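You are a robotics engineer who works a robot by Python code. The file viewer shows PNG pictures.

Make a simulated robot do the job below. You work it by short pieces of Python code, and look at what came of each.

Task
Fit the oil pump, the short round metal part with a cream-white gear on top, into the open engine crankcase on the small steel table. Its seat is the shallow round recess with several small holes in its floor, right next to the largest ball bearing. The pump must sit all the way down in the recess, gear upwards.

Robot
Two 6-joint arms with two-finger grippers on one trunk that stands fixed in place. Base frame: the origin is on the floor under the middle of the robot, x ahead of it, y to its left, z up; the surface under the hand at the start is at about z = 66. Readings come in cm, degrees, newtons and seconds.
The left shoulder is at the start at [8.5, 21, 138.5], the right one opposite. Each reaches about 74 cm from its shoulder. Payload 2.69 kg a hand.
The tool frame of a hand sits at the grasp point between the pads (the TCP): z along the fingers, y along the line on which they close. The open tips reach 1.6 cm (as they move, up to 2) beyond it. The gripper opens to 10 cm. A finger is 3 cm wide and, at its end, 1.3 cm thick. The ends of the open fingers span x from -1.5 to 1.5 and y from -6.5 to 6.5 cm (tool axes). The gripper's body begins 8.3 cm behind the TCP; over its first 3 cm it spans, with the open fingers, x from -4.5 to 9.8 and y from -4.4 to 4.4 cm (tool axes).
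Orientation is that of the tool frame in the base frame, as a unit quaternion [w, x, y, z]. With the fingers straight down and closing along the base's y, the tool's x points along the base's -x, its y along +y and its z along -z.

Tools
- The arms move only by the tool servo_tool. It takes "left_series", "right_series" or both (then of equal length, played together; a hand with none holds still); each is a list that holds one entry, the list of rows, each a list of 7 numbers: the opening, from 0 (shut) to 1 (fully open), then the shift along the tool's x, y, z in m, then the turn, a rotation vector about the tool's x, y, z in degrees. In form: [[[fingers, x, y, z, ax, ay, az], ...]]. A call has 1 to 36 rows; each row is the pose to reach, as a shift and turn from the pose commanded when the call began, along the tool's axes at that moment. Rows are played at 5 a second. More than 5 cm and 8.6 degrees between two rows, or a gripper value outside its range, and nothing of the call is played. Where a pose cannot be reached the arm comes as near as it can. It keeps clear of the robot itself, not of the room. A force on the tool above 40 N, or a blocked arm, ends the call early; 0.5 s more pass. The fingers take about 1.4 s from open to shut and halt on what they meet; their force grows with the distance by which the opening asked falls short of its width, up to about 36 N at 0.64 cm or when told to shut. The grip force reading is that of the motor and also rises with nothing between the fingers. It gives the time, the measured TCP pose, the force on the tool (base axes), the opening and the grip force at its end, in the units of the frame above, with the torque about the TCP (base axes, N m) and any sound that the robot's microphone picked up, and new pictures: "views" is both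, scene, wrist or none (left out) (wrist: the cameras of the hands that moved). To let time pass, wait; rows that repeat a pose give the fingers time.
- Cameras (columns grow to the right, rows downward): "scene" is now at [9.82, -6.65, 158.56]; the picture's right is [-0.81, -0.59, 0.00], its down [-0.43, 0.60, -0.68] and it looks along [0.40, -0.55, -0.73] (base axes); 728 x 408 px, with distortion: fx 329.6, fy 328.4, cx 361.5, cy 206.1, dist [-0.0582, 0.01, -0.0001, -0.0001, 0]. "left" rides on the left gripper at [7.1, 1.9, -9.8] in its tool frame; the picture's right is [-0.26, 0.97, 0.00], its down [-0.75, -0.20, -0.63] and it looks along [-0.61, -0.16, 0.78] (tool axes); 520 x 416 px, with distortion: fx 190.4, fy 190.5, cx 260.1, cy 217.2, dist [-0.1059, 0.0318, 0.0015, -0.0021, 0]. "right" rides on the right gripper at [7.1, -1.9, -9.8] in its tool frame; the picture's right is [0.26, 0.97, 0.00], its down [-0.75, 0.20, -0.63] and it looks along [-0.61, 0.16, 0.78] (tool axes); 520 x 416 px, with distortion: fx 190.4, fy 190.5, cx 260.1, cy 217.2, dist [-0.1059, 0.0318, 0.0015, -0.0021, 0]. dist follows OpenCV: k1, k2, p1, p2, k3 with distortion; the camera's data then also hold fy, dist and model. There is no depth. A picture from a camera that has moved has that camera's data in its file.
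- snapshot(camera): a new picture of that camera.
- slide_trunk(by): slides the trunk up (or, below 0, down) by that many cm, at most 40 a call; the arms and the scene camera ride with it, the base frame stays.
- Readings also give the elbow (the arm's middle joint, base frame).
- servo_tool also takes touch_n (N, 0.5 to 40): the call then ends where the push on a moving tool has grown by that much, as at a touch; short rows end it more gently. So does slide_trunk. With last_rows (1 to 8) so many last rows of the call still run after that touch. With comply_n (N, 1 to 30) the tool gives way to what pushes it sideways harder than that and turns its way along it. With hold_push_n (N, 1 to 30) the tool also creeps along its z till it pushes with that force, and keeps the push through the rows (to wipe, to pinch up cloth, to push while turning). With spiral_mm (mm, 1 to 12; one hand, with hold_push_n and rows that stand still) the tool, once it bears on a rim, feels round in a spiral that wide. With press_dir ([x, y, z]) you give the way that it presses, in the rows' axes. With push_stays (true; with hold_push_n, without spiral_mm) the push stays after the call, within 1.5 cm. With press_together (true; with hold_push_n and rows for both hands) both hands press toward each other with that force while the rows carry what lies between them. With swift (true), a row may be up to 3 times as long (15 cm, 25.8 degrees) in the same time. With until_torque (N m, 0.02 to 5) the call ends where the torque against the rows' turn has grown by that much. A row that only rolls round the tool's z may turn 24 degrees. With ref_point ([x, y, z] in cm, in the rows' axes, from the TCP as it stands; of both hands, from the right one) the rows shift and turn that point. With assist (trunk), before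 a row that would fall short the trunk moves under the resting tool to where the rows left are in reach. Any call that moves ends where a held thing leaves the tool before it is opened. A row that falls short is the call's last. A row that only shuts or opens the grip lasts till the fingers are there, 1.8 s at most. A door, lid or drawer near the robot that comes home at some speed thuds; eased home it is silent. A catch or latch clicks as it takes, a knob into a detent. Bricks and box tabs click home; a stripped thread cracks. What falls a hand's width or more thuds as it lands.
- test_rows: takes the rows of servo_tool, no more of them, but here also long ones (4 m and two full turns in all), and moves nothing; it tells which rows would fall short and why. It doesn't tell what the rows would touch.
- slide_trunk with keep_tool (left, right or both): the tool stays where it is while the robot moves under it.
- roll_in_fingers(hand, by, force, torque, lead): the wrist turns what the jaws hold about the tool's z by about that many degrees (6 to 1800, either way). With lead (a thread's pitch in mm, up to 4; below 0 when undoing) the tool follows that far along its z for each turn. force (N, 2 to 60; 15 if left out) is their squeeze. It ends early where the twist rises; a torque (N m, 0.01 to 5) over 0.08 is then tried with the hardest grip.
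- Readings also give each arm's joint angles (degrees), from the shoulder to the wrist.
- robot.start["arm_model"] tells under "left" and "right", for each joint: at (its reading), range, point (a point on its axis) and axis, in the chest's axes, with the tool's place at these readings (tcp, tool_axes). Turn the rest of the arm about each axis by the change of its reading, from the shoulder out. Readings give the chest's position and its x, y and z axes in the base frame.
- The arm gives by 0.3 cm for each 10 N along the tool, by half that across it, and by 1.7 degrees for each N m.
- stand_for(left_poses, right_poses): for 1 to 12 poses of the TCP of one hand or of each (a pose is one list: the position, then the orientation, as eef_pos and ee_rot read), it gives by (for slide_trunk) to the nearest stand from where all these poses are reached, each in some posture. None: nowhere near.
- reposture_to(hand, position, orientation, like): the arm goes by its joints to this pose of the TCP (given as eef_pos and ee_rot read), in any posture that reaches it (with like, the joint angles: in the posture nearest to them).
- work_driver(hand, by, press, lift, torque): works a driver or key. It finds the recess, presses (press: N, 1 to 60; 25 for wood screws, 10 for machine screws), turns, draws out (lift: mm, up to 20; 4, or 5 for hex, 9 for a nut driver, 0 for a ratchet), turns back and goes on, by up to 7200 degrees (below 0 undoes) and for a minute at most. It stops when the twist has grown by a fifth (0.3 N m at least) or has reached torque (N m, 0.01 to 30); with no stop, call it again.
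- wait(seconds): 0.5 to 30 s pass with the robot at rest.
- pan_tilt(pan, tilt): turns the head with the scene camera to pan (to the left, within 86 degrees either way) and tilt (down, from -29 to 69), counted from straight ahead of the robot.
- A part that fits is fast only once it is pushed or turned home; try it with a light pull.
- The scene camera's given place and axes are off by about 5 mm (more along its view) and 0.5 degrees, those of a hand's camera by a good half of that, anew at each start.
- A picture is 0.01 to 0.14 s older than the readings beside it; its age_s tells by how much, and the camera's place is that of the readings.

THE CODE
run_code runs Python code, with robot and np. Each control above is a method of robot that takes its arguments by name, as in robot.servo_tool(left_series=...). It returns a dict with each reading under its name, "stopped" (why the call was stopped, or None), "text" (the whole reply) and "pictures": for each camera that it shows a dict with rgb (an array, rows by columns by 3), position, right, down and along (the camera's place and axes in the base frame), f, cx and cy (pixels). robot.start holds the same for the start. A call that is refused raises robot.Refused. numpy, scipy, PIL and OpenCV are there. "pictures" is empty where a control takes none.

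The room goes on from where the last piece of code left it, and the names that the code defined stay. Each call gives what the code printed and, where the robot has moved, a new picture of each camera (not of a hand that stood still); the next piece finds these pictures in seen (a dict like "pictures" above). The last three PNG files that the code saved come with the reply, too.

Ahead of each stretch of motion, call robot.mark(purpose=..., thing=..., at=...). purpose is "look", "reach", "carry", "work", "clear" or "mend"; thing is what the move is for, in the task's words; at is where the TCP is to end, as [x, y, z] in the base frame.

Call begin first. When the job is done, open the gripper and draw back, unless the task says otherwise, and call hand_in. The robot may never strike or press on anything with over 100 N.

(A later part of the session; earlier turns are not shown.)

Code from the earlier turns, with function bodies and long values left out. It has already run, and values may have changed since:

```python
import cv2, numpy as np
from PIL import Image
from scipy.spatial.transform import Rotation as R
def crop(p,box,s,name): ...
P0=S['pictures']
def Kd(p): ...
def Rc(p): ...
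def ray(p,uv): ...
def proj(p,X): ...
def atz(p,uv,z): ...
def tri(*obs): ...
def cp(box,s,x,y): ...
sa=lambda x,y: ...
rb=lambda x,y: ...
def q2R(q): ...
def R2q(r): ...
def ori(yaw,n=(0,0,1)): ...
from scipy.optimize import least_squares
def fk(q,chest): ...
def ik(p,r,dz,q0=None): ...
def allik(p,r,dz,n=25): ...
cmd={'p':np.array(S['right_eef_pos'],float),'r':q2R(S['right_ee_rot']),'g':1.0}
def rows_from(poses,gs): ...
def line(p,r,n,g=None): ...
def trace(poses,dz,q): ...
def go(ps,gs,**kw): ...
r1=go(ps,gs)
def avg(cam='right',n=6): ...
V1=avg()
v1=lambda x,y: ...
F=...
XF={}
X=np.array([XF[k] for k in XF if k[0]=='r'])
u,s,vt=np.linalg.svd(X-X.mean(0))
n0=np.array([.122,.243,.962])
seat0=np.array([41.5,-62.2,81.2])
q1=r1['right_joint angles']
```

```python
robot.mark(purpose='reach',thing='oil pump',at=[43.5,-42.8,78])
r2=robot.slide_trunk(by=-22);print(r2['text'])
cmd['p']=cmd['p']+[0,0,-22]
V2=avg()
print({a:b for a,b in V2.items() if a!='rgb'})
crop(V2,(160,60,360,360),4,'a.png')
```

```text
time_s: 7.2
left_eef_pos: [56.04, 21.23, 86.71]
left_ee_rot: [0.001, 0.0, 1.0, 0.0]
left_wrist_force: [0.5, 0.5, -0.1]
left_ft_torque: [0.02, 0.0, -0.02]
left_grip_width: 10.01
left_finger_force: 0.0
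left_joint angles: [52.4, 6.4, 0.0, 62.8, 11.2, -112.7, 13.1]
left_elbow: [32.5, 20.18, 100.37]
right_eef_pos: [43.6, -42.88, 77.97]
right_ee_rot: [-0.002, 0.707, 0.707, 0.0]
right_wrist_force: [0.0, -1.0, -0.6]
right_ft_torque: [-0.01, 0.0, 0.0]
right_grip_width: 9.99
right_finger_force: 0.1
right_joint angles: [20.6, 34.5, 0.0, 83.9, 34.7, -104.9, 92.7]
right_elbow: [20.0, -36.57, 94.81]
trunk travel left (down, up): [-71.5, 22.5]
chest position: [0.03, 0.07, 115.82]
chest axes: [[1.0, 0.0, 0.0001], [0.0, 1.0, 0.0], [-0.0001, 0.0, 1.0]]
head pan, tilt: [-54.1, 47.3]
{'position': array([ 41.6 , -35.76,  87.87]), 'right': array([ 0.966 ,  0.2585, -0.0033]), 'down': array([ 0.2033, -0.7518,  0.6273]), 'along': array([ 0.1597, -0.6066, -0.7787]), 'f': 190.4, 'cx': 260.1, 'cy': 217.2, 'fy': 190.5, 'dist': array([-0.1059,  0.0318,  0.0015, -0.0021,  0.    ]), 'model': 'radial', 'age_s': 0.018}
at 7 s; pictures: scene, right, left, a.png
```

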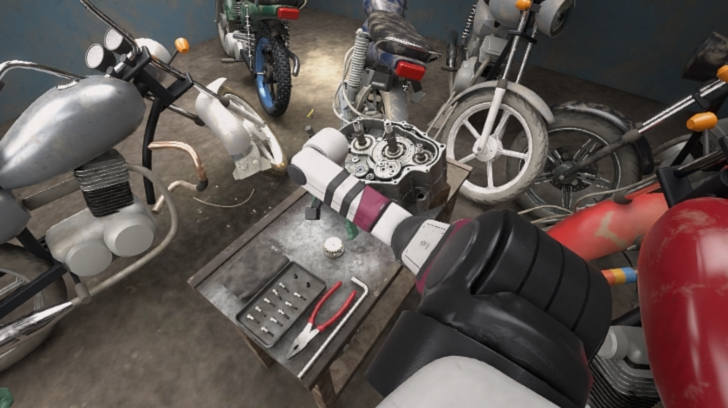

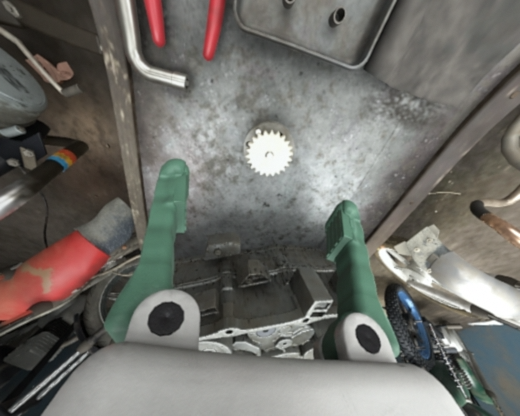

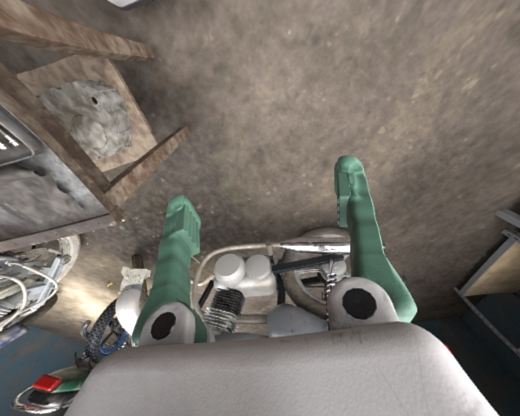

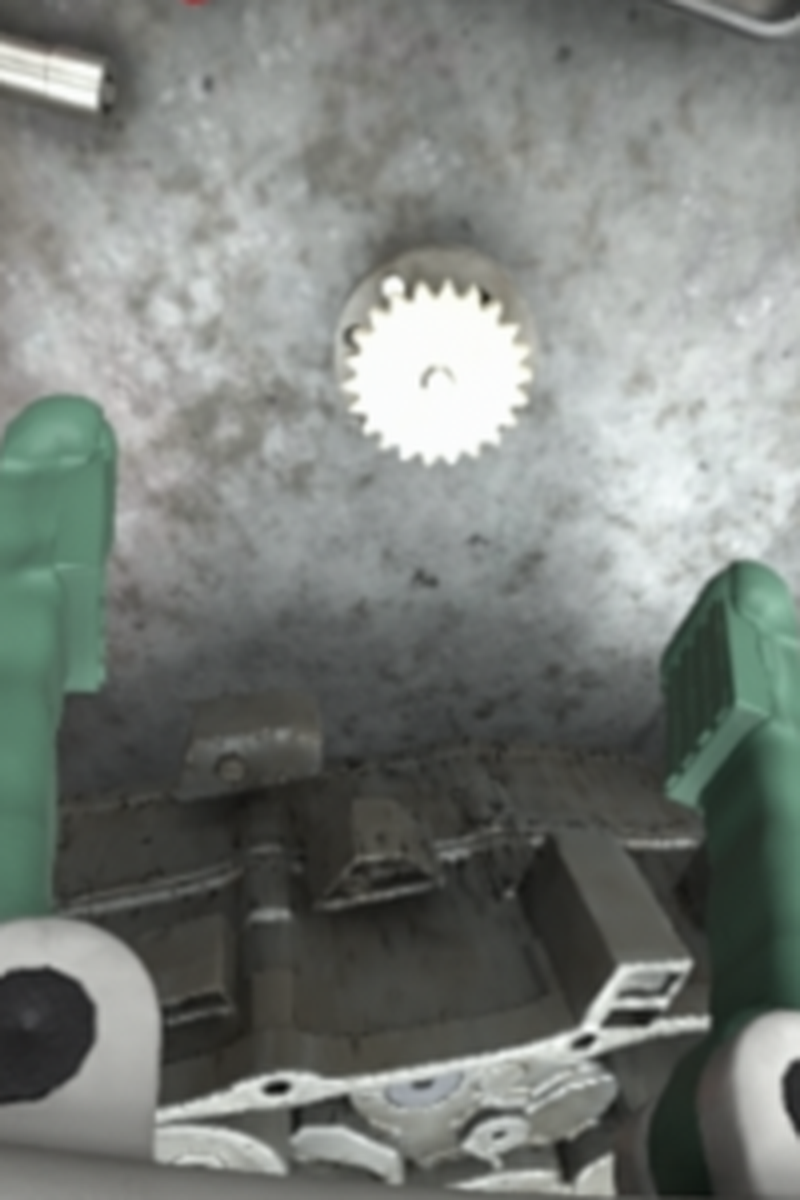

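```python
C2=avg('scene',8)
print({a:b for a,b in C2.items() if a!='rgb'})
crop(V2,(234,112,304,182),14,'a.png')
crop(C2,(313,227,353,267),22,'b.png')
crop(C2,(335,110,455,210),10,'c.png')
```

```text
{'position': array([  9.78,  -6.62, 136.6 ]), 'right': array([-0.8099, -0.5865, -0.0001]), 'down': array([-0.4309,  0.5951, -0.6784]), 'along': array([ 0.3979, -0.5494, -0.7347]), 'f': 329.6, 'cx': 361.5, 'cy': 206.1, 'fy': 328.4, 'dist': array([-0.0582,  0.01  , -0.0001, -0.0001,  0.    ]), 'model': 'radial', 'age_s': 0.024}
at 7 s; pictures: a.png, b.png, c.png
```

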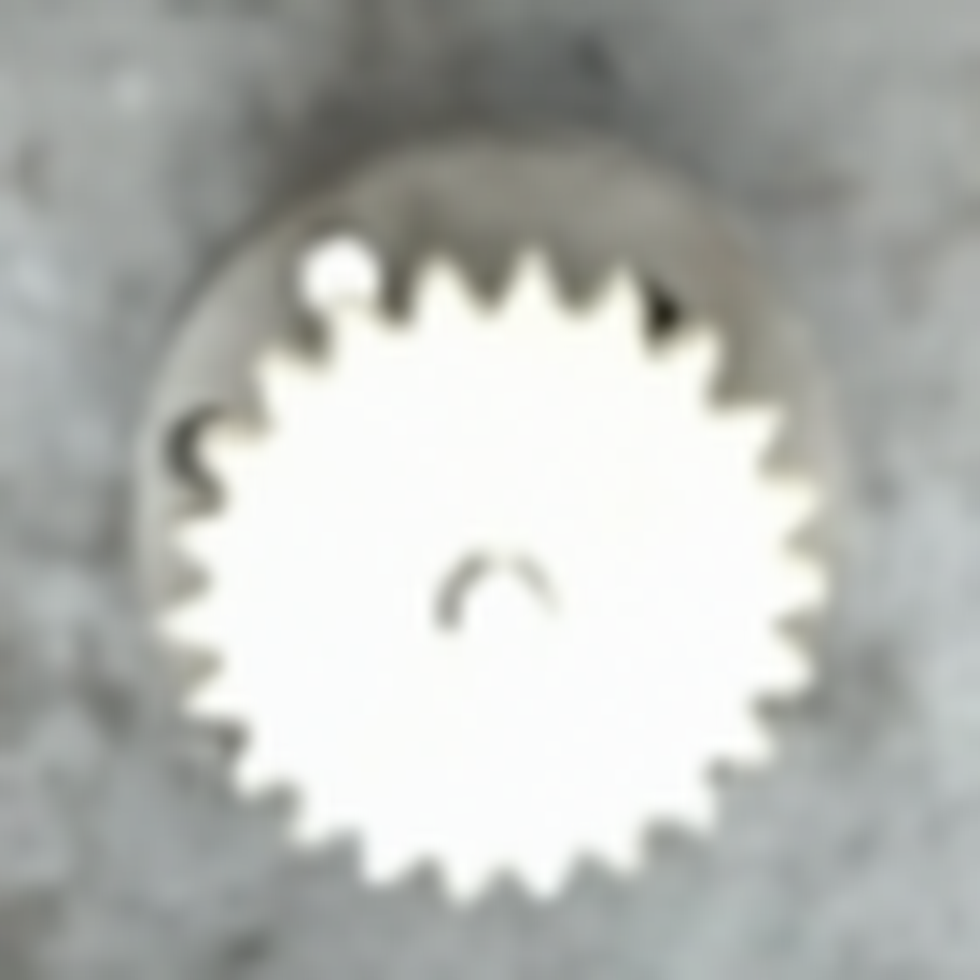

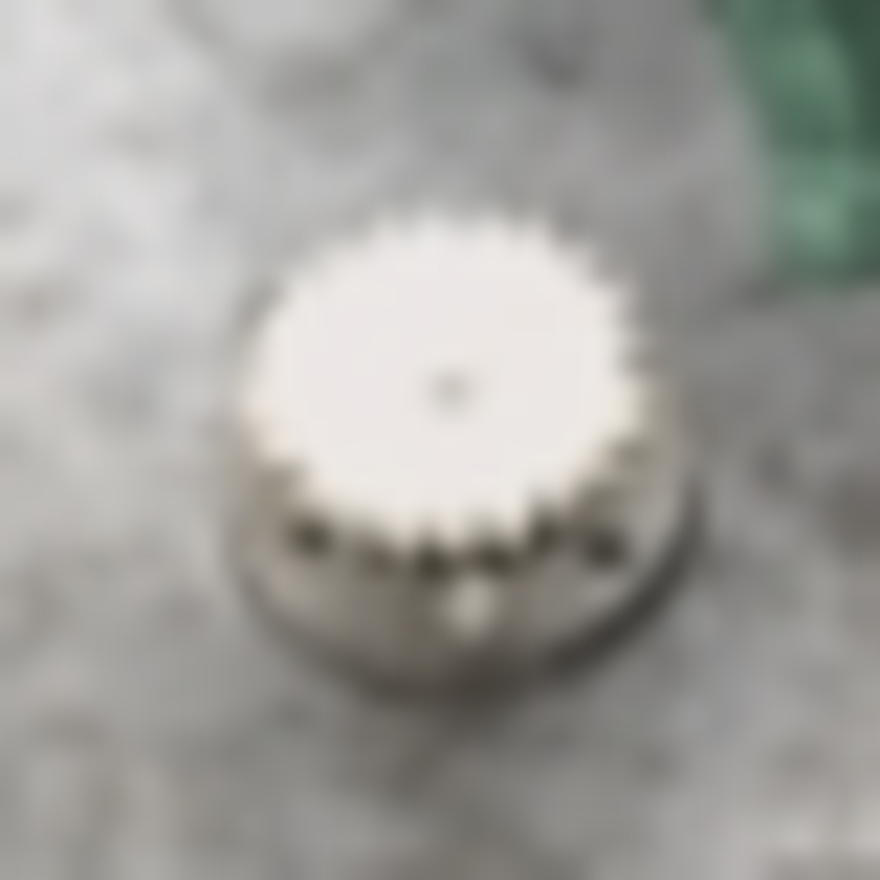

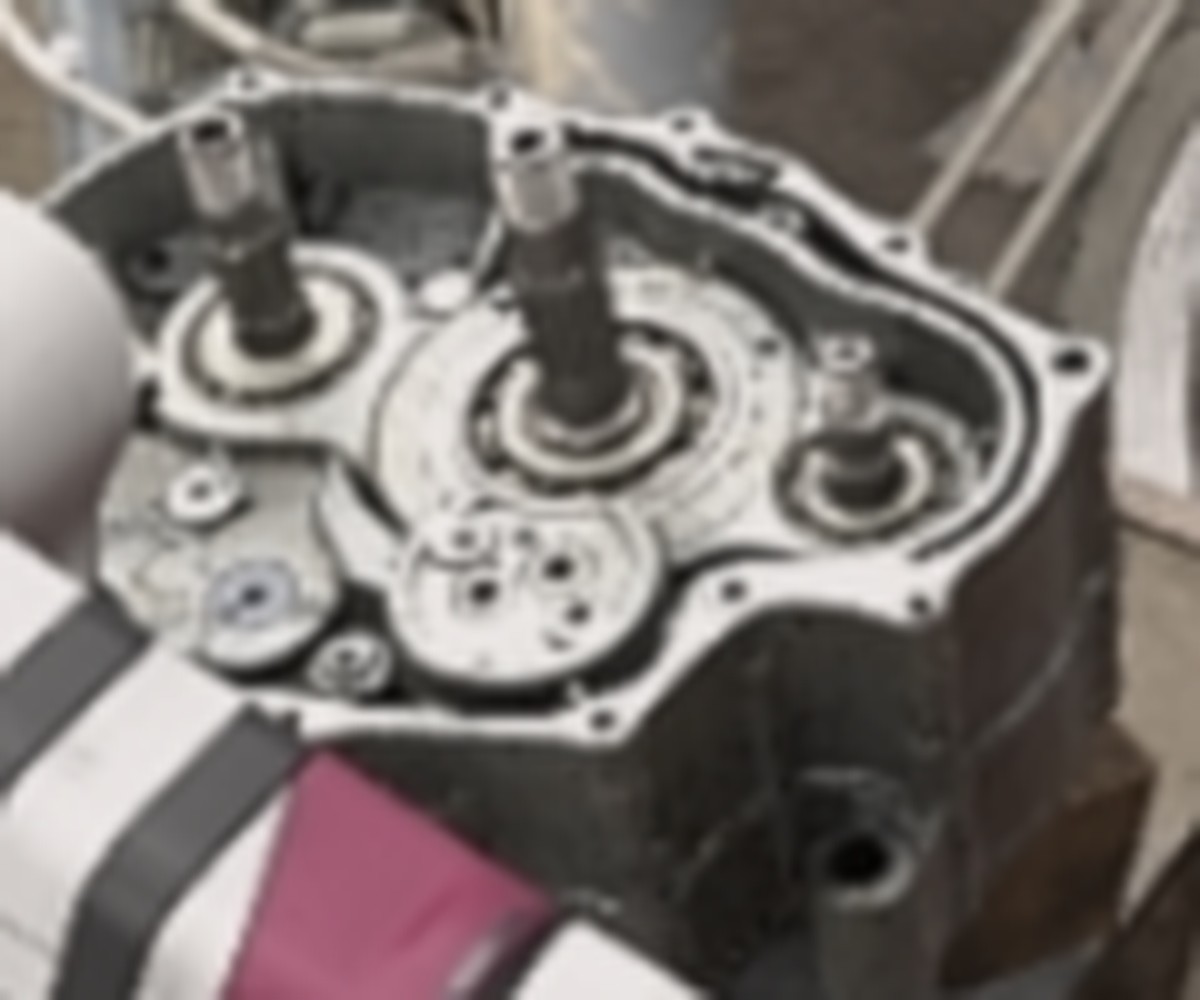

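```python
v2=lambda x,y:(V2,cp((160,60),4,x,y))
v2p=lambda x,y:(V2,cp((234,112),14,x,y))
c2=lambda x,y:(C2,cp((335,110),10,x,y))
c2p=lambda x,y:(C2,cp((313,227),22,x,y))
F['r1']+=[sa(596,438),c2(601,720)];F['r2']+=[sa(651,380),c2(734,590)];F['r3']+=[sa(465,431),v2(277,1087)];F['r4']+=[sa(354,401),v2(584,1042)];F['r5']+=[sa(260,357)]
F['r6']+=[sa(451,122),c2(249,81)];F['r7']+=[c2(497,97)];F['r8']+=[sa(722,218),c2(897,244)]
F['r9']=[sa(793,279),rb(124,238),c2(1071,360)];F['r10']=[sa(728,392),rb(402,283),c2(919,603)];F['r11']=[rb(114,585),c2(683,124)]
F['h1']+=[sa(579,360),c2(559,568)];F['h2']+=[sa(550,371),c2(484,592)];F['h3']+=[sa(587,384),c2(577,612)];F['h4']+=[c2(464,539)];F['h5']+=[c2(524,538)]
F['crank']+=[c2(531,141)];F['main']+=[c2(210,131)]
F['blue']=[v1(697,349),c2(254,596),v2(423,1083)];F['w']=[v1(781,433),c2(198,490),v2(498,1134),sa(429,313)]
F['lug']=[sa(706,484),rb(512,263),c2(857,860)]
F['bal']=[v1(177,667),c2(845,352),rb(261,406)]
F['pump']+=[v2p(497,580),c2p(445,385),sa(339,685)]
def BA(F,verbose=True):
    views=[]
    for o in F.values():
        for p,uv in o:
            if not any(p is v for v in views): views.append(p)
    keys=list(F);X0=np.array([tri(*F[k])[0] for k in keys]);nv=len(views)
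    def cam(x,i):
        p=views[i];m=x[0:6] if p['f']>300 else x[6:12];d=x[12+6*i:18+6*i]
        M=Rc(p);q=dict(p);q['position']=p['position']+M@(m[:3]+d[:3]);M=M@R.from_rotvec(np.radians(m[3:]+d[3:])).as_matrix()
        q['right'],q['down'],q['along']=M.T;return q
    obs=[[(j,uv) for j,k in enumerate(keys) for p,uv in F[k] if p is v] for v in views]
    def f(x):
        X=x[12+6*nv:].reshape(-1,3);r=[]
        for i in range(nv):
            r.append(((proj(cam(x,i),X[[j for j,_ in obs[i]]])-np.array([u for _,u in obs[i]]))/.25).ravel())
        r+= [x[:6]/[.35,.35,.6,.35,.35,.35],x[6:12]/[.2,.2,.3,.2,.2,.2],(x[12:12+6*nv].reshape(-1,6)/[.08,.08,.08,.1,.1,.1]).ravel()]
        return np.concatenate(r)
    s=least_squares(f,np.r_[np.zeros(12+6*nv),X0.ravel()],loss='soft_l1',f_scale=2)
    X=dict(zip(keys,s.x[12+6*nv:].reshape(-1,3)))
    sd=np.sqrt(np.diag(np.linalg.inv(s.jac.T@s.jac)))
    if verbose:
        print('rms',np.sqrt(np.mean(s.fun**2)),'max',np.abs(s.fun).max());print(s.x[:12+6*nv].reshape(-1,6).round(2));print('sd',sd[:12].round(2))
        for j,k in enumerate(keys): print(k,X[k].round(2),sd[12+6*nv+3*j:][:3].round(2))
    Xr=np.array([X[k] for k in X if k[0]=='r']);u,ss,vt=np.linalg.svd(Xr-Xr.mean(0));n=vt[-1]*np.sign(vt[-1][2])
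    print('n',n,((Xr-Xr.mean(0))@n).round(2))
    print({k:round(float((X[k]-Xr.mean(0))@n),2) for k in X if k[0]!='r'})
    return X,n,(lambda p:cam(s.x,[i for i,v in enumerate(views) if v is p][0])),s.x[:12]
XB,nB,cc,mount=BA(F)
```

```text
rms 0.43588174962137444 max 1.9114924097789299
[[ 0.11  0.1  -0.13 -0.14  0.29  0.01]
 [-0.17  0.05  0.07 -0.07 -0.18 -0.14]
 [-0.01  0.03 -0.01 -0.06 -0.   -0.03]
 [-0.01 -0.06 -0.01  0.06 -0.04 -0.01]
 [ 0.01  0.01  0.   -0.   -0.   -0.  ]
 [-0.   -0.   -0.   -0.01  0.02  0.  ]
 [ 0.    0.04  0.02 -0.01  0.01  0.  ]]
sd [0.25 0.25 0.3  0.16 0.18 0.19 0.1  0.16 0.2  0.13 0.15 0.16]
r1 [ 36.47 -57.87  82.9 ] [0.1  0.12 0.27]
r2 [ 35.71 -62.47  84.18] [0.11 0.13 0.27]
r3 [ 43.54 -54.98  81.27] [0.1  0.11 0.26]
r4 [ 50.9  -53.66  79.98] [0.11 0.12 0.27]
r5 [ 58.44 -53.56  78.93] [0.18 0.17 0.35]
r6 [ 58.57 -74.1   83.94] [0.19 0.22 0.32]
r7 [ 50.96 -75.41  85.43] [0.17 0.21 0.3 ]
r8 [ 37.82 -73.98  86.84] [0.13 0.17 0.28]
h1 [ 40.8  -62.91  82.  ] [0.11 0.14 0.28]
h2 [ 42.14 -61.59  81.41] [0.11 0.14 0.28]
h3 [ 39.39 -61.53  82.12] [0.11 0.13 0.28]
h4 [ 43.46 -62.6   81.84] [0.12 0.14 0.28]
h5 [ 42.28 -63.62  81.78] [0.12 0.14 0.29]
crank [ 44.46 -66.05  91.62] [0.12 0.14 0.26]
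main [ 53.97 -65.97  88.25] [0.15 0.17 0.28]
pump [ 44.05 -42.5   68.65] [0.1  0.11 0.33]
r9 [ 31.8  -71.81  87.13] [0.13 0.22 0.33]
r10 [ 31.44 -63.72  85.02] [0.12 0.16 0.3 ]
r11 [ 45.51 -76.25  86.29] [0.22 0.29 0.38]
blue [ 48.67 -60.48  78.78] [0.12 0.15 0.28]
w [ 51.89 -62.5   79.45] [0.13 0.15 0.28]
lug [ 31.34 -62.81  77.07] [0.12 0.16 0.33]
bal [ 36.   -67.65  87.96] [0.12 0.14 0.27]
n [0.13002579 0.24071179 0.96184777] [-0.04 -0.02  0.01  0.04  0.03 -0.08  0.05  0.05  0.07 -0.07 -0.03]
{'h1': -1.56, 'h2': -1.64, 'h3': -1.29, 'h4': -1.29, 'h5': -1.75, 'crank': 7.41, 'main': 5.42, 'pump': -9.06, 'blue': -3.04, 'w': -2.47, 'lug': -7.51, 'bal': 2.41}
at 7 s; pictures: none, as the robot has not moved
```

```python
def basis(n):
    n=np.array(n,float);n/=np.linalg.norm(n);a=np.array([1,0,0.])-n[0]*n;a/=np.linalg.norm(a);return a,np.cross(n,a),n
def ortho(p,c,n,half,N=500):
    a,b,n=basis(n);g=(np.arange(N)+.5)/N*2*half-half
    X=np.array(c)+g[None,:,None]*a-g[:,None,None]*b
    uv=proj(p,X.reshape(-1,3)).reshape(N,N,2).astype(np.float32)
    return cv2.remap(p['rgb'],uv[...,0],uv[...,1],cv2.INTER_CUBIC)
def fitc(X):
    A=np.c_[2*X[:,:2],np.ones(len(X))];s=np.linalg.lstsq(A,(X[:,:2]**2).sum(1),rcond=None)[0];return s[:2].round(2),round(float(np.sqrt(s[2]+s[0]**2+s[1]**2)),2)
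def hp(im):
    g=im.astype(np.float32).mean(2);g=cv2.GaussianBlur(g,(0,0),2)-cv2.GaussianBlur(g,(0,0),8);return (g-g.mean())/g.std()
for z in np.arange(64.5,67.3,.3):
    o=[]
    for c in ([38.5,-43],[51,-42]):
        I=[hp(ortho(cc(p),c+[z],[0,0,1],2.5,60)) for p in (V2,V1,P0['right'],C2)]
        o+=[round(float((I[0]*i).mean()),2) for i in I[1:]]
    print(round(z,1),o)
tips=[(433,255),(533,247),(628,268),(716,328),(782,408),(822,495),(833,592),(813,682),(775,758),(715,833),(637,875),(548,902),(462,908),(372,885),(297,842),(237,790),(185,712),(158,628),(172,533),(258,355)]
for z in (68.3,68.65,69): print('gear',z,fitc(np.array([atz(cc(V2),v2p(*t)[1],z) for t in tips])))
body=[(133,520),(135,420),(165,320),(230,240),(300,190),(400,148),(500,133),(600,142),(690,185),(770,270),(825,370),(848,480)]
body2=[(228,500),(235,570),(275,635),(350,690),(450,708),(550,690),(640,635),(695,560),(705,500)]
for z in (66,66.5,67,67.5): print('body',z,fitc(np.array([atz(cc(V2),v2p(*t)[1],z) for t in body])),fitc(np.array([atz(cc(C2),c2p(*t)[1],z) for t in body2])))
sc=(XB['h3']+XB['h4'])/2
Image.fromarray(np.vstack([np.hstack([ortho(cc(p),sc,nB,5) for p in pp]) for pp in((V1,P0['right']),(C2,P0['scene']))])).save('a.png');print(sc)
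```

```text
64.5 [0.57, -0.12, -0.17, 0.33, 0.11, 0.48]
64.8 [0.66, -0.09, -0.06, 0.48, 0.28, 0.64]
65.1 [0.75, 0.06, 0.15, 0.62, 0.46, 0.78]
65.4 [0.84, 0.34, 0.45, 0.74, 0.61, 0.88]
65.7 [0.92, 0.66, 0.76, 0.86, 0.73, 0.93]
66.0 [0.96, 0.87, 0.92, 0.93, 0.8, 0.94]
66.3 [0.98, 0.88, 0.82, 0.95, 0.83, 0.91]
66.6 [0.96, 0.7, 0.57, 0.91, 0.79, 0.83]
66.9 [0.91, 0.41, 0.31, 0.82, 0.7, 0.73]
67.2 [0.83, 0.18, 0.16, 0.67, 0.56, 0.62]
gear 68.3 (array([ 44.14, -42.77]), 2.54)
gear 68.65 (array([ 44.09, -42.64]), 2.5)
gear 69 (array([ 44.05, -42.52]), 2.45)
body 66 (array([ 44.15, -42.83]), 2.95) (array([ 44.1 , -42.67]), 2.82)
body 66.5 (array([ 44.09, -42.68]), 2.88) (array([ 43.86, -42.41]), 2.8)
body 67 (array([ 44.03, -42.52]), 2.82) (array([ 43.61, -42.16]), 2.78)
body 67.5 (array([ 43.97, -42.36]), 2.75) (array([ 43.37, -41.9 ]), 2.76)
[ 41.42428124 -62.06622976  81.98349883]
at 7 s; pictures: a.png
```

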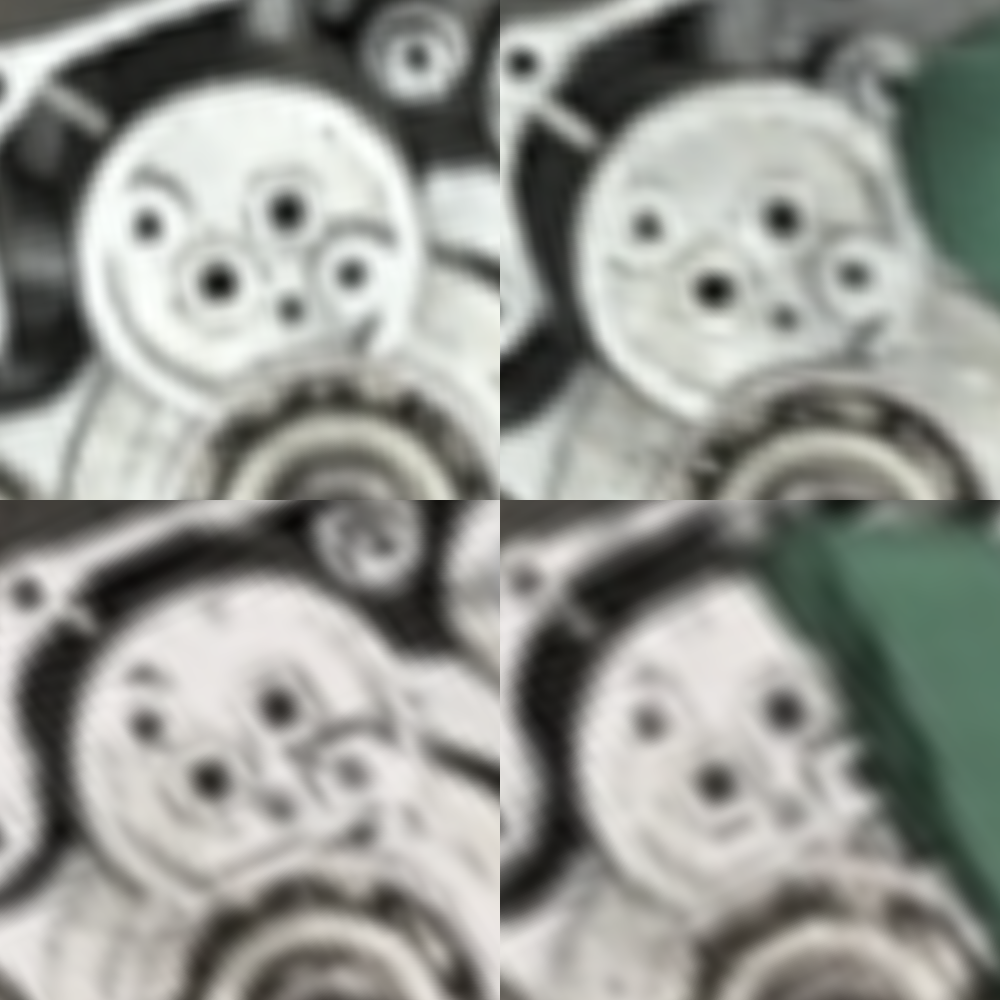

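```python
cv_=lambda o:(cc(o[0]),o[1])
for a,b in (((660,312),(310,535)),((205,452),(600,548)),((340,275),(468,605))):
    print(tri(cv_(v2p(*a)),cv_(c2p(*b))))
crop(V2,(135,150,215,260),9,'a.png')
crop(V2,(310,190,390,300),9,'b.png')
L0=P0['left']
im=Image.fromarray(L0['rgb']).crop((0,105,50,155)).resize((900,900),Image.BICUBIC);im.save('c.png')
```

```text
(array([ 44.84, -40.74,  67.04]), [0.04, 0.04])
(array([ 41.8 , -42.48,  67.37]), [0.06, 0.06])
(array([ 42.47, -40.91,  67.49]), [0.06, 0.06])
at 7 s; pictures: a.png, b.png, c.png
```

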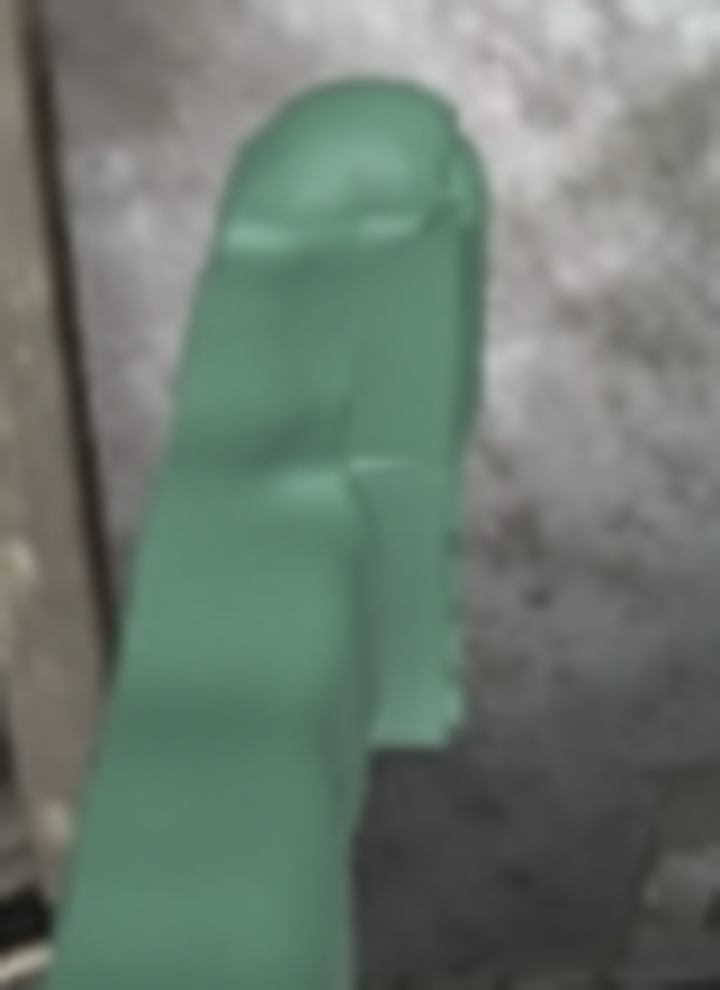

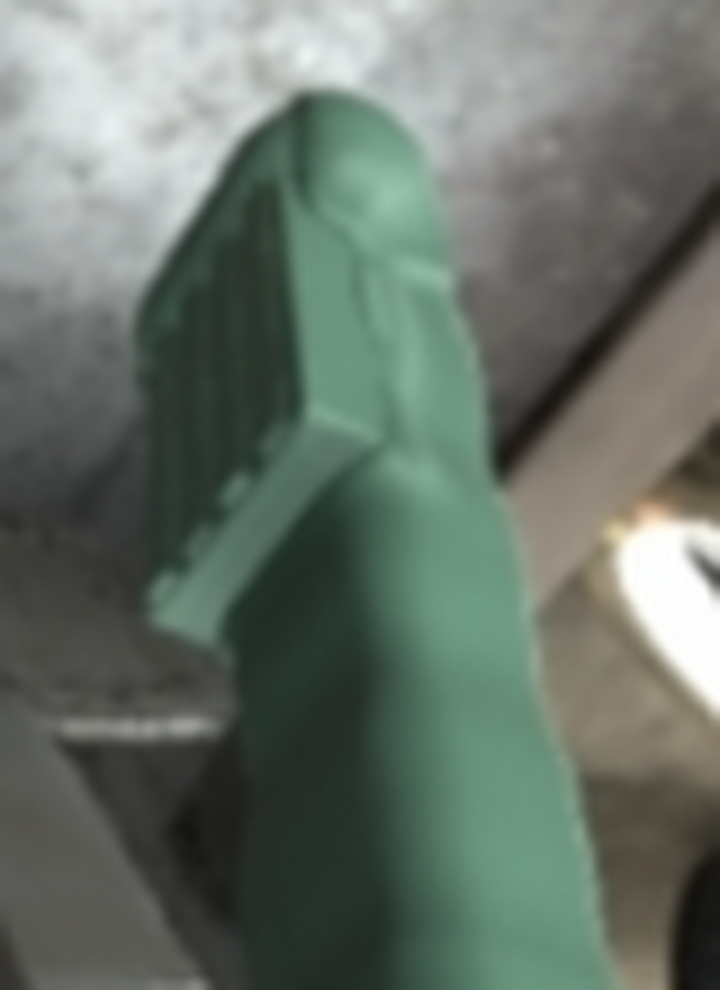

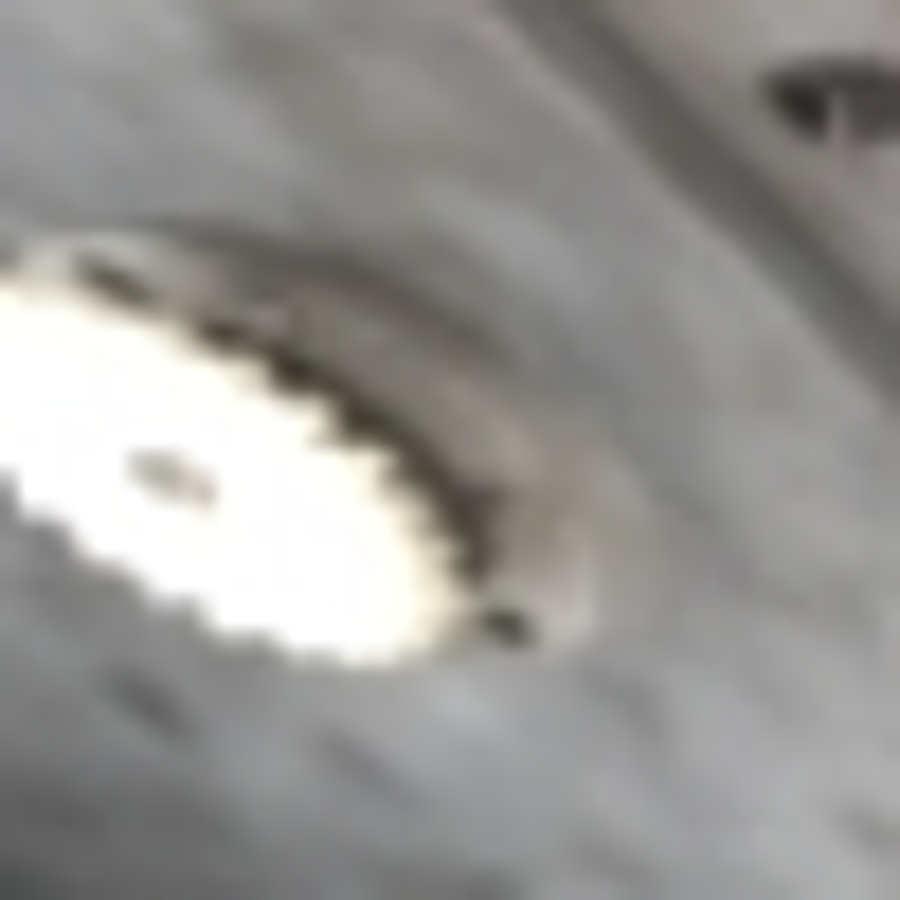

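```python
def toolcam(p,mount):
    q=dict(p);M=Rc(dict(right=[0.2588,0.9659,0],down=[-0.751,0.2012,-0.6289],along=[-0.6075,0.1628,0.7775]))
    q['position']=np.array([7.1,-1.9,-9.8])+M@mount[6:9];M=M@R.from_rotvec(np.radians(mount[9:12])).as_matrix()
    q['right'],q['down'],q['along']=M.T;return q
T2=toolcam(V2,mount)
def mirror(p,u1,u2,m):
    m=np.array(m,float);o1,d1=ray(p,u1);o2,d2=ray(p,u2);o2=o2*m;d2=d2*m
    t=np.linalg.lstsq(np.c_[d1,-d2],o2-o1,rcond=None)[0];a=o1+t[0]*d1;b=o2+t[1]*d2;return ((a+b)/2).round(2),round(float(np.linalg.norm(a-b)),2)
fa=lambda x,y:cp((135,150),9,x,y);fb=lambda x,y:cp((310,190),9,x,y)
print('base',mirror(T2,fb(310,410),fb(150,620),[-1,1,1]))
print('base far L/R',mirror(T2,fb(150,620),fa(445,745),[1,-1,1]))
print('base near L/R',mirror(T2,fb(310,410),fa(445,462),[1,-1,1]))
print('base near back L/R',mirror(T2,fb(380,437),fa(352,465),[1,-1,1]))
print('tip',mirror(T2,fb(283,170),fb(140,370),[-1,1,1]))
print('tip L/R',mirror(T2,fb(283,170),fa(465,205),[1,-1,1]))
print('end L/R',mirror(T2,fb(320,90),fa(400,80),[1,-1,1]))
print('back L/R',mirror(T2,fb(450,275),fa(225,238),[1,-1,1]))
print('pivot',mirror(T2,(367,339),(165,318),[1,-1,1]))
```

```text
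base (array([ 1.06,  4.41, -2.25]), 0.01)
base far L/R (array([-0.83,  4.21, -2.48]), 0.01)
base near L/R (array([ 1.22,  4.25, -2.43]), 0.02)
base near back L/R (array([ 1.23,  4.68, -2.6 ]), 0.02)
tip (array([1.1 , 5.18, 0.53]), 0.09)
tip L/R (array([1.33, 4.92, 0.09]), 0.02)
end L/R (array([1.32, 5.85, 1.57]), 0.03)
back L/R (array([ 1.18,  6.16, -0.59]), 0.08)
pivot (array([ 1.27,  3.18, -7.7 ]), 0.03)
at 7 s; pictures: none, as the robot has not moved
```

```python
robot.mark(purpose='reach',thing='oil pump',at=[44.07,-42.6,69.5])
ps,gs=line([44.07,-42.6,69.5],ori(-90),10,0.66)
r3=go(ps,gs)
V3=avg()
print(V3['position'])
crop(V3,(170,120,350,290),6,'a.png')
C3=avg('scene');crop(C3,(300,205,370,275),13,'b.png')
```

```text
time_s: 9.4
right_eef_pos: [44.02, -42.44, 69.51]
right_ee_rot: [-0.002, 0.707, 0.707, 0.002]
right_wrist_force: [0.3, -0.3, 0.4]
right_ft_torque: [-0.02, 0.0, 0.01]
right_grip_width: 6.63
right_finger_force: 0.0
right_joint angles: [23.1, 27.2, 0.0, 62.6, 26.7, -87.6, 84.4]
right_elbow: [21.29, -33.33, 93.42]
right joints allow a turn about the tool's z of: [80.0, -250.0]
trunk travel left (down, up): [-71.5, 22.5]
chest position: [0.06, 0.07, 115.81]
chest axes: [[1.0, 0.0, -0.0001], [0.0, 1.0, 0.0], [0.0001, 0.0, 1.0]]
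head pan, tilt: [-54.1, 47.3]
[ 42.05 -35.53  79.37]
at 9 s; pictures: scene, right, a.png, b.png
```

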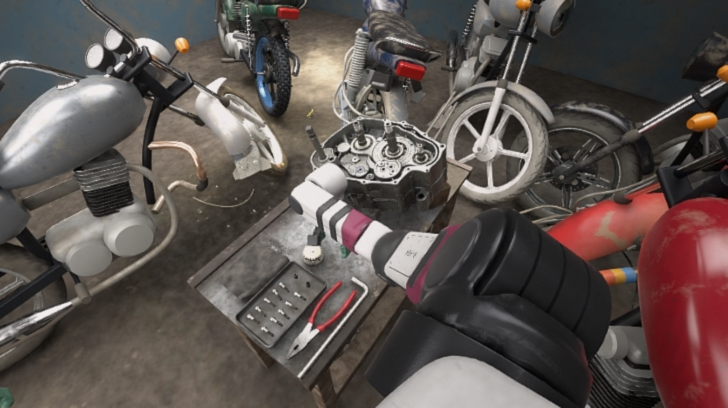

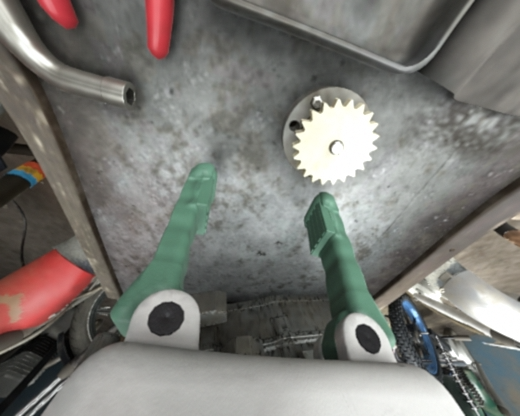

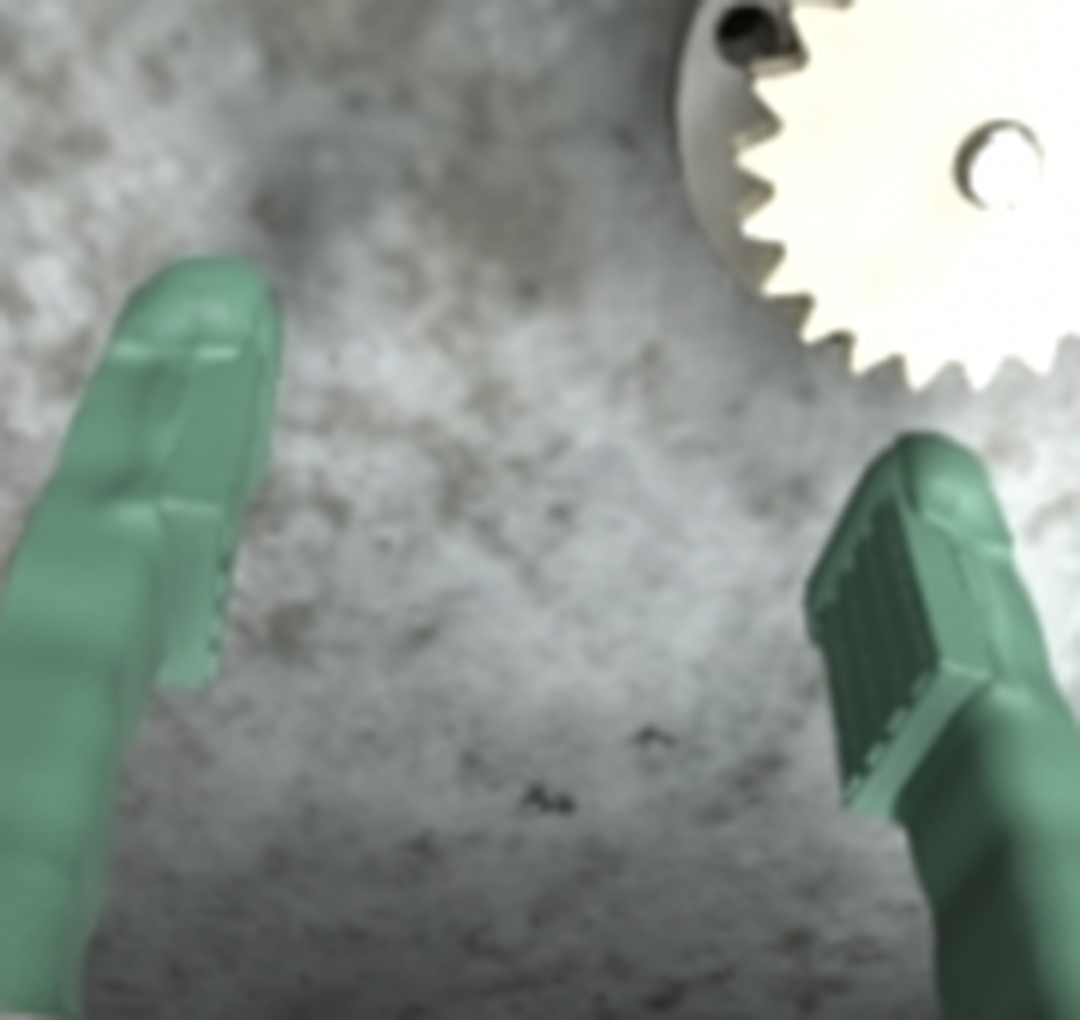

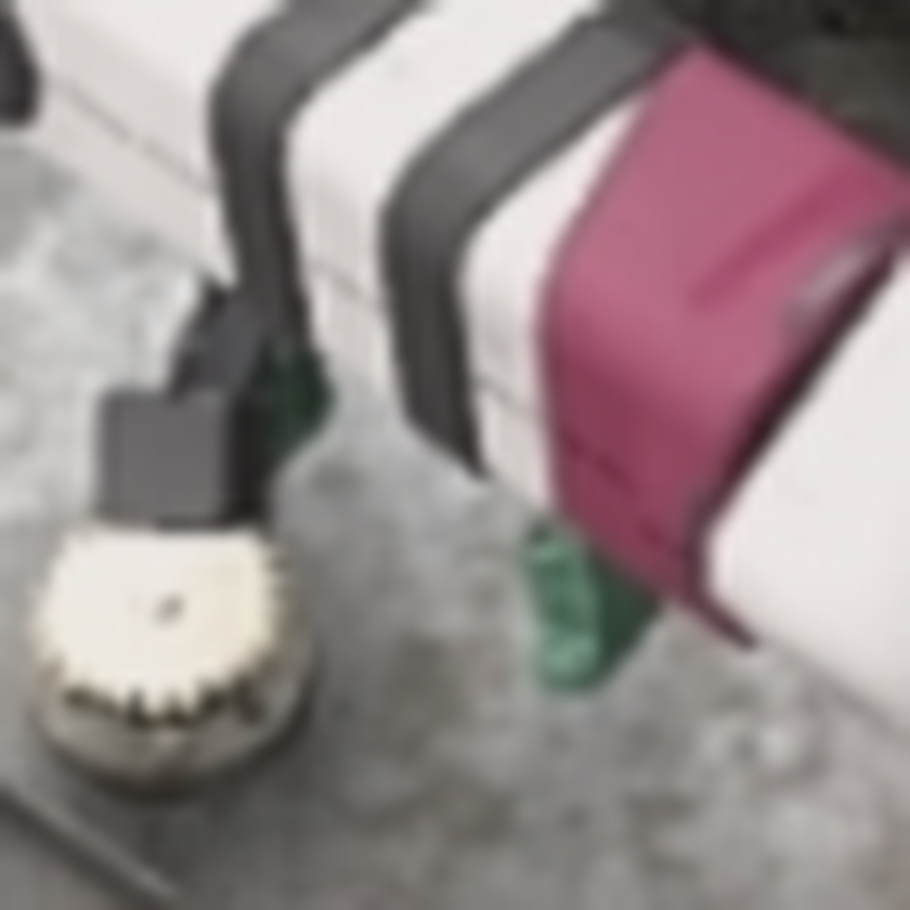

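```python
def corr(p,m=None):
    m=mount if m is None else m
    m=m[0:6] if p['f']>300 else m[6:12]
    M=Rc(p);q=dict(p);q['position']=p['position']+M@m[:3];M=M@R.from_rotvec(np.radians(m[3:])).as_matrix()
    q['right'],q['down'],q['along']=M.T;return q
V3b=avg();C3b=avg('scene')
print('change since',np.abs(V3b['rgb'].astype(float)-r3['pictures']['right']['rgb']).mean() if 'right' in r3['pictures'] else None,np.abs(V3b['rgb'].astype(float)-V3['rgb']).max())
crop(V3b,(270,70,390,195),8,'a.png')
crop(C3b,(292,236,332,276),22,'b.png')
d=np.abs(C3b['rgb'].astype(float)-C2['rgb']).clip(0,85)*3
Image.fromarray(d.astype(np.uint8)).crop((170,90,490,408)).resize((960,954)).save('c.png')
```

```text
change since None 9.0
at 9 s; pictures: a.png, b.png, c.png
```

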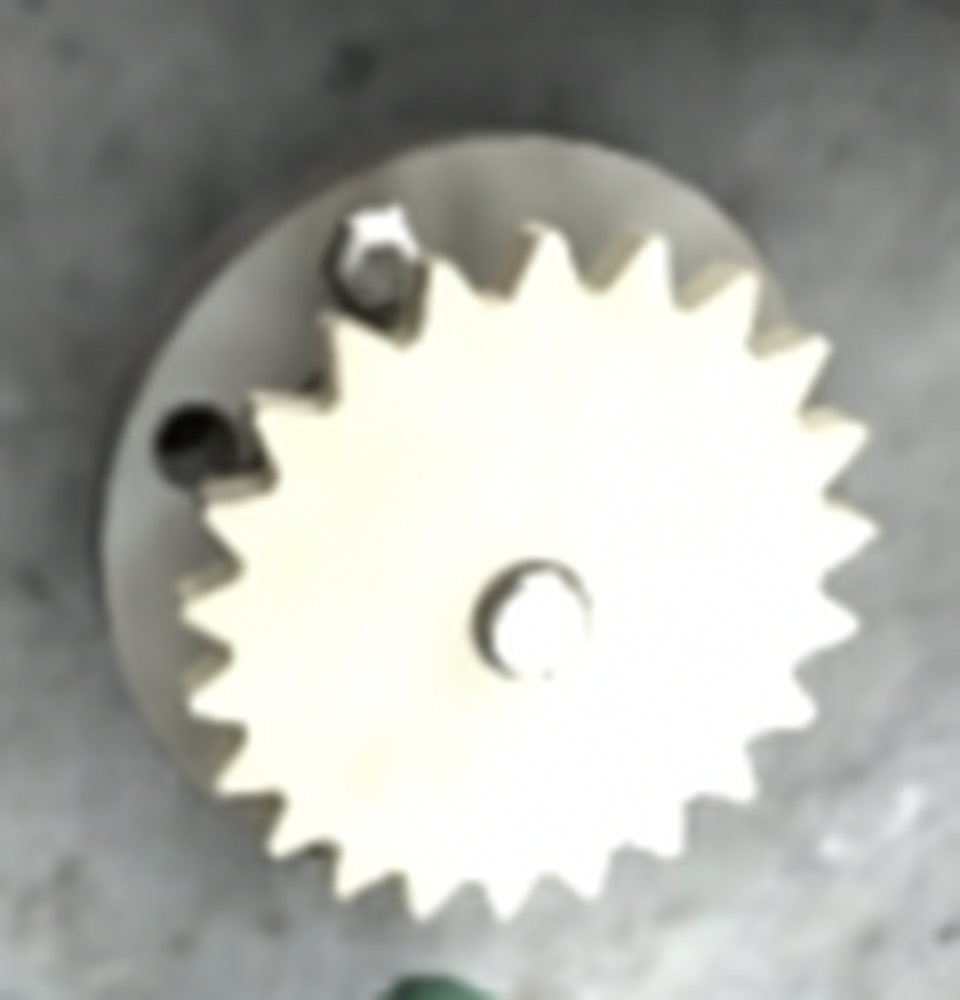

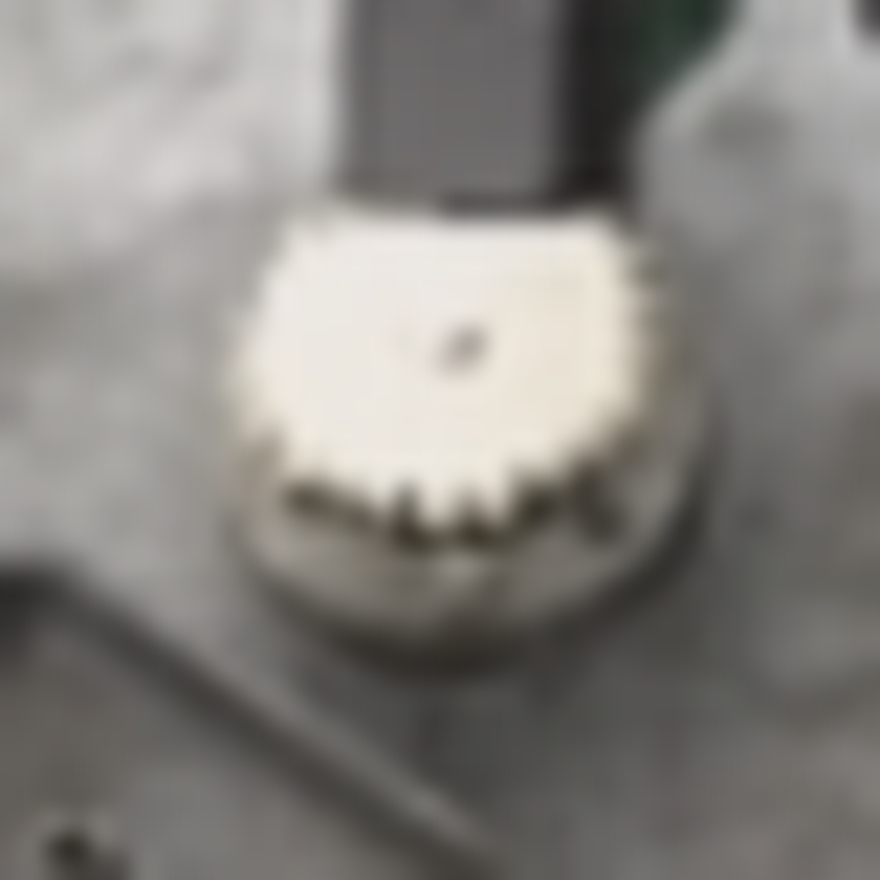

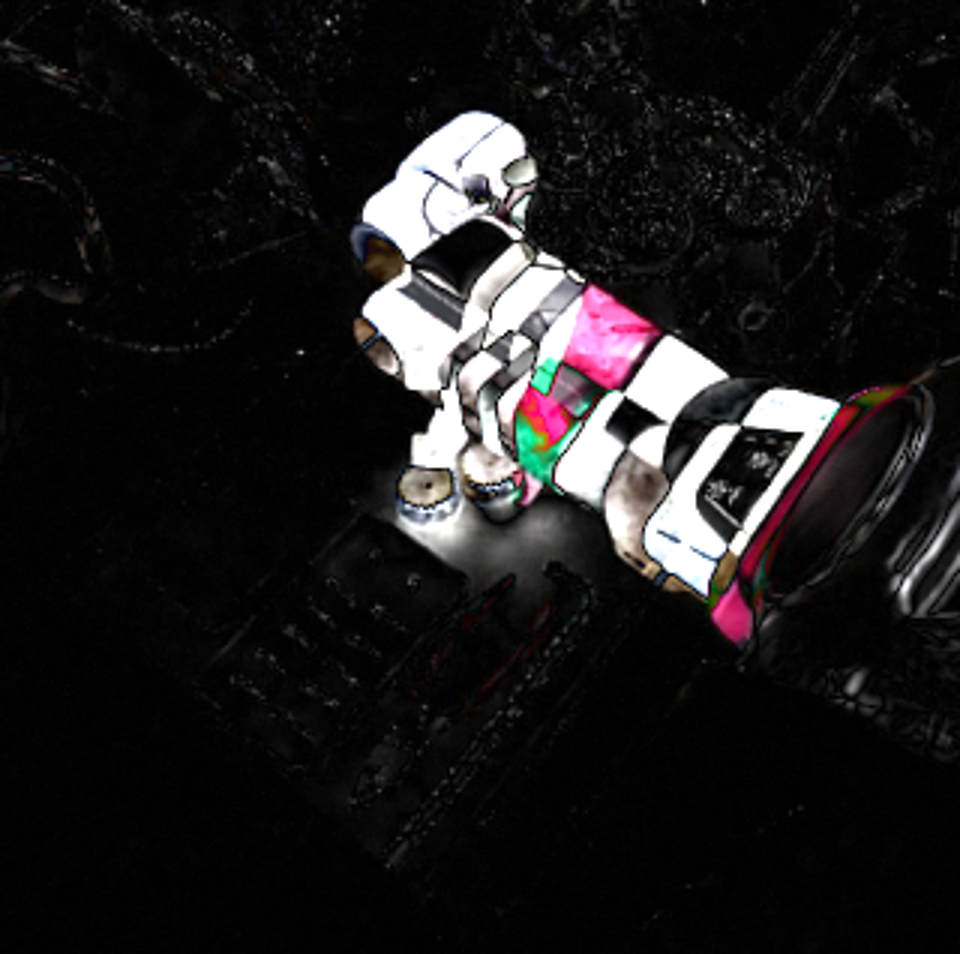

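```python
v3p=lambda x,y:cp((270,70),8,x,y)
tips3=[(550,228),(662,236),(757,273),(831,341),(872,428),(881,528),(861,627),(818,720),(756,802),(682,858),(597,902),(507,924),(418,922),(338,900),(268,857),(214,793),(187,708),(183,613),(204,513),(254,410),(333,325),(437,263)]
for z in (68,68.3,68.5,68.65,69):
    print(z,'V3',fitc(np.array([atz(corr(V3b),v3p(*t),z) for t in tips3])),'V2',fitc(np.array([atz(cc(V2),v2p(*t)[1],z) for t in tips])),'scene',atz(corr(C3b),cp((292,236),22,445,340),z).round(2),atz(corr(C2),c2p(445,385)[1],z).round(2))
b3=[(205,785),(140,690),(108,590),(108,490),(140,380),(200,290),(290,212),(400,155),(510,132),(620,150),(710,205),(775,285)]
for z in (66.9,67.2,67.5): print('body',z,fitc(np.array([atz(corr(V3b),v3p(*t),z) for t in b3])))
for z in np.arange(65.6,66.8,.15):
    o=[]
    for c in ([40.5,-37.8],[44,-48],[53,-42]):
        I=[hp(ortho(p,c+[z],[0,0,1],1.5,60)) for p in (corr(V3b),cc(V2))]
        o+=[round(float((I[0]*i).mean()),2) for i in I[1:]]
    print(round(z,2),o)
f3=lambda x,y:cp((170,120),6,x,y)
print('base near',mirror(T2,f3(942,663),f3(222,510),[1,-1,1]))
print('pad tip',mirror(T2,f3(897,487),f3(272,340),[1,-1,1]))
print('end',mirror(T2,f3(918,433),f3(235,258),[1,-1,1]))
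print('tray',[atz(corr(V3b),u,67).round(1) for u in((300,32),(410,72),(440,50))])
```

```text
68 V3 (array([ 47.26, -38.04]), 2.67) V2 (array([ 44.18, -42.87]), 2.58) scene [ 47.37 -38.05  68.  ] [ 44.44 -42.84  68.  ]
68.3 V3 (array([ 47.12, -37.98]), 2.6) V2 (array([ 44.14, -42.77]), 2.54) scene [ 47.2  -37.91  68.3 ] [ 44.29 -42.68  68.3 ]
68.5 V3 (array([ 47.03, -37.93]), 2.55) V2 (array([ 44.11, -42.7 ]), 2.52) scene [ 47.09 -37.82  68.5 ] [ 44.19 -42.58  68.5 ]
68.65 V3 (array([ 46.96, -37.9 ]), 2.51) V2 (array([ 44.09, -42.64]), 2.5) scene [ 47.01 -37.75  68.65] [ 44.11 -42.5   68.65]
69 V3 (array([ 46.79, -37.83]), 2.43) V2 (array([ 44.05, -42.52]), 2.45) scene [ 46.82 -37.59  69.  ] [ 43.93 -42.31  69.  ]
body 66.9 (array([ 46.89, -37.83]), 2.83)
body 67.2 (array([ 46.77, -37.77]), 2.76)
body 67.5 (array([ 46.65, -37.72]), 2.69)
65.6 [0.77, 0.58, 0.54]
65.75 [0.8, 0.69, 0.67]
65.9 [0.82, 0.78, 0.77]
66.05 [0.84, 0.84, 0.83]
66.2 [0.87, 0.88, 0.84]
66.35 [0.88, 0.89, 0.82]
66.5 [0.9, 0.86, 0.75]
66.65 [0.92, 0.79, 0.63]
66.8 [0.93, 0.69, 0.49]
base near (array([ 1.21,  3.2 , -2.33]), 0.0)
pad tip (array([1.42, 3.3 , 0.21]), 0.02)
end (array([1.41, 4.  , 1.71]), 0.07)
tray [array([ 43.4, -33.5,  67. ]), array([ 49.8, -33.3,  67. ]), array([ 50.6, -32.2,  67. ])]
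at 9 s; pictures: none, as the robot has not moved
```

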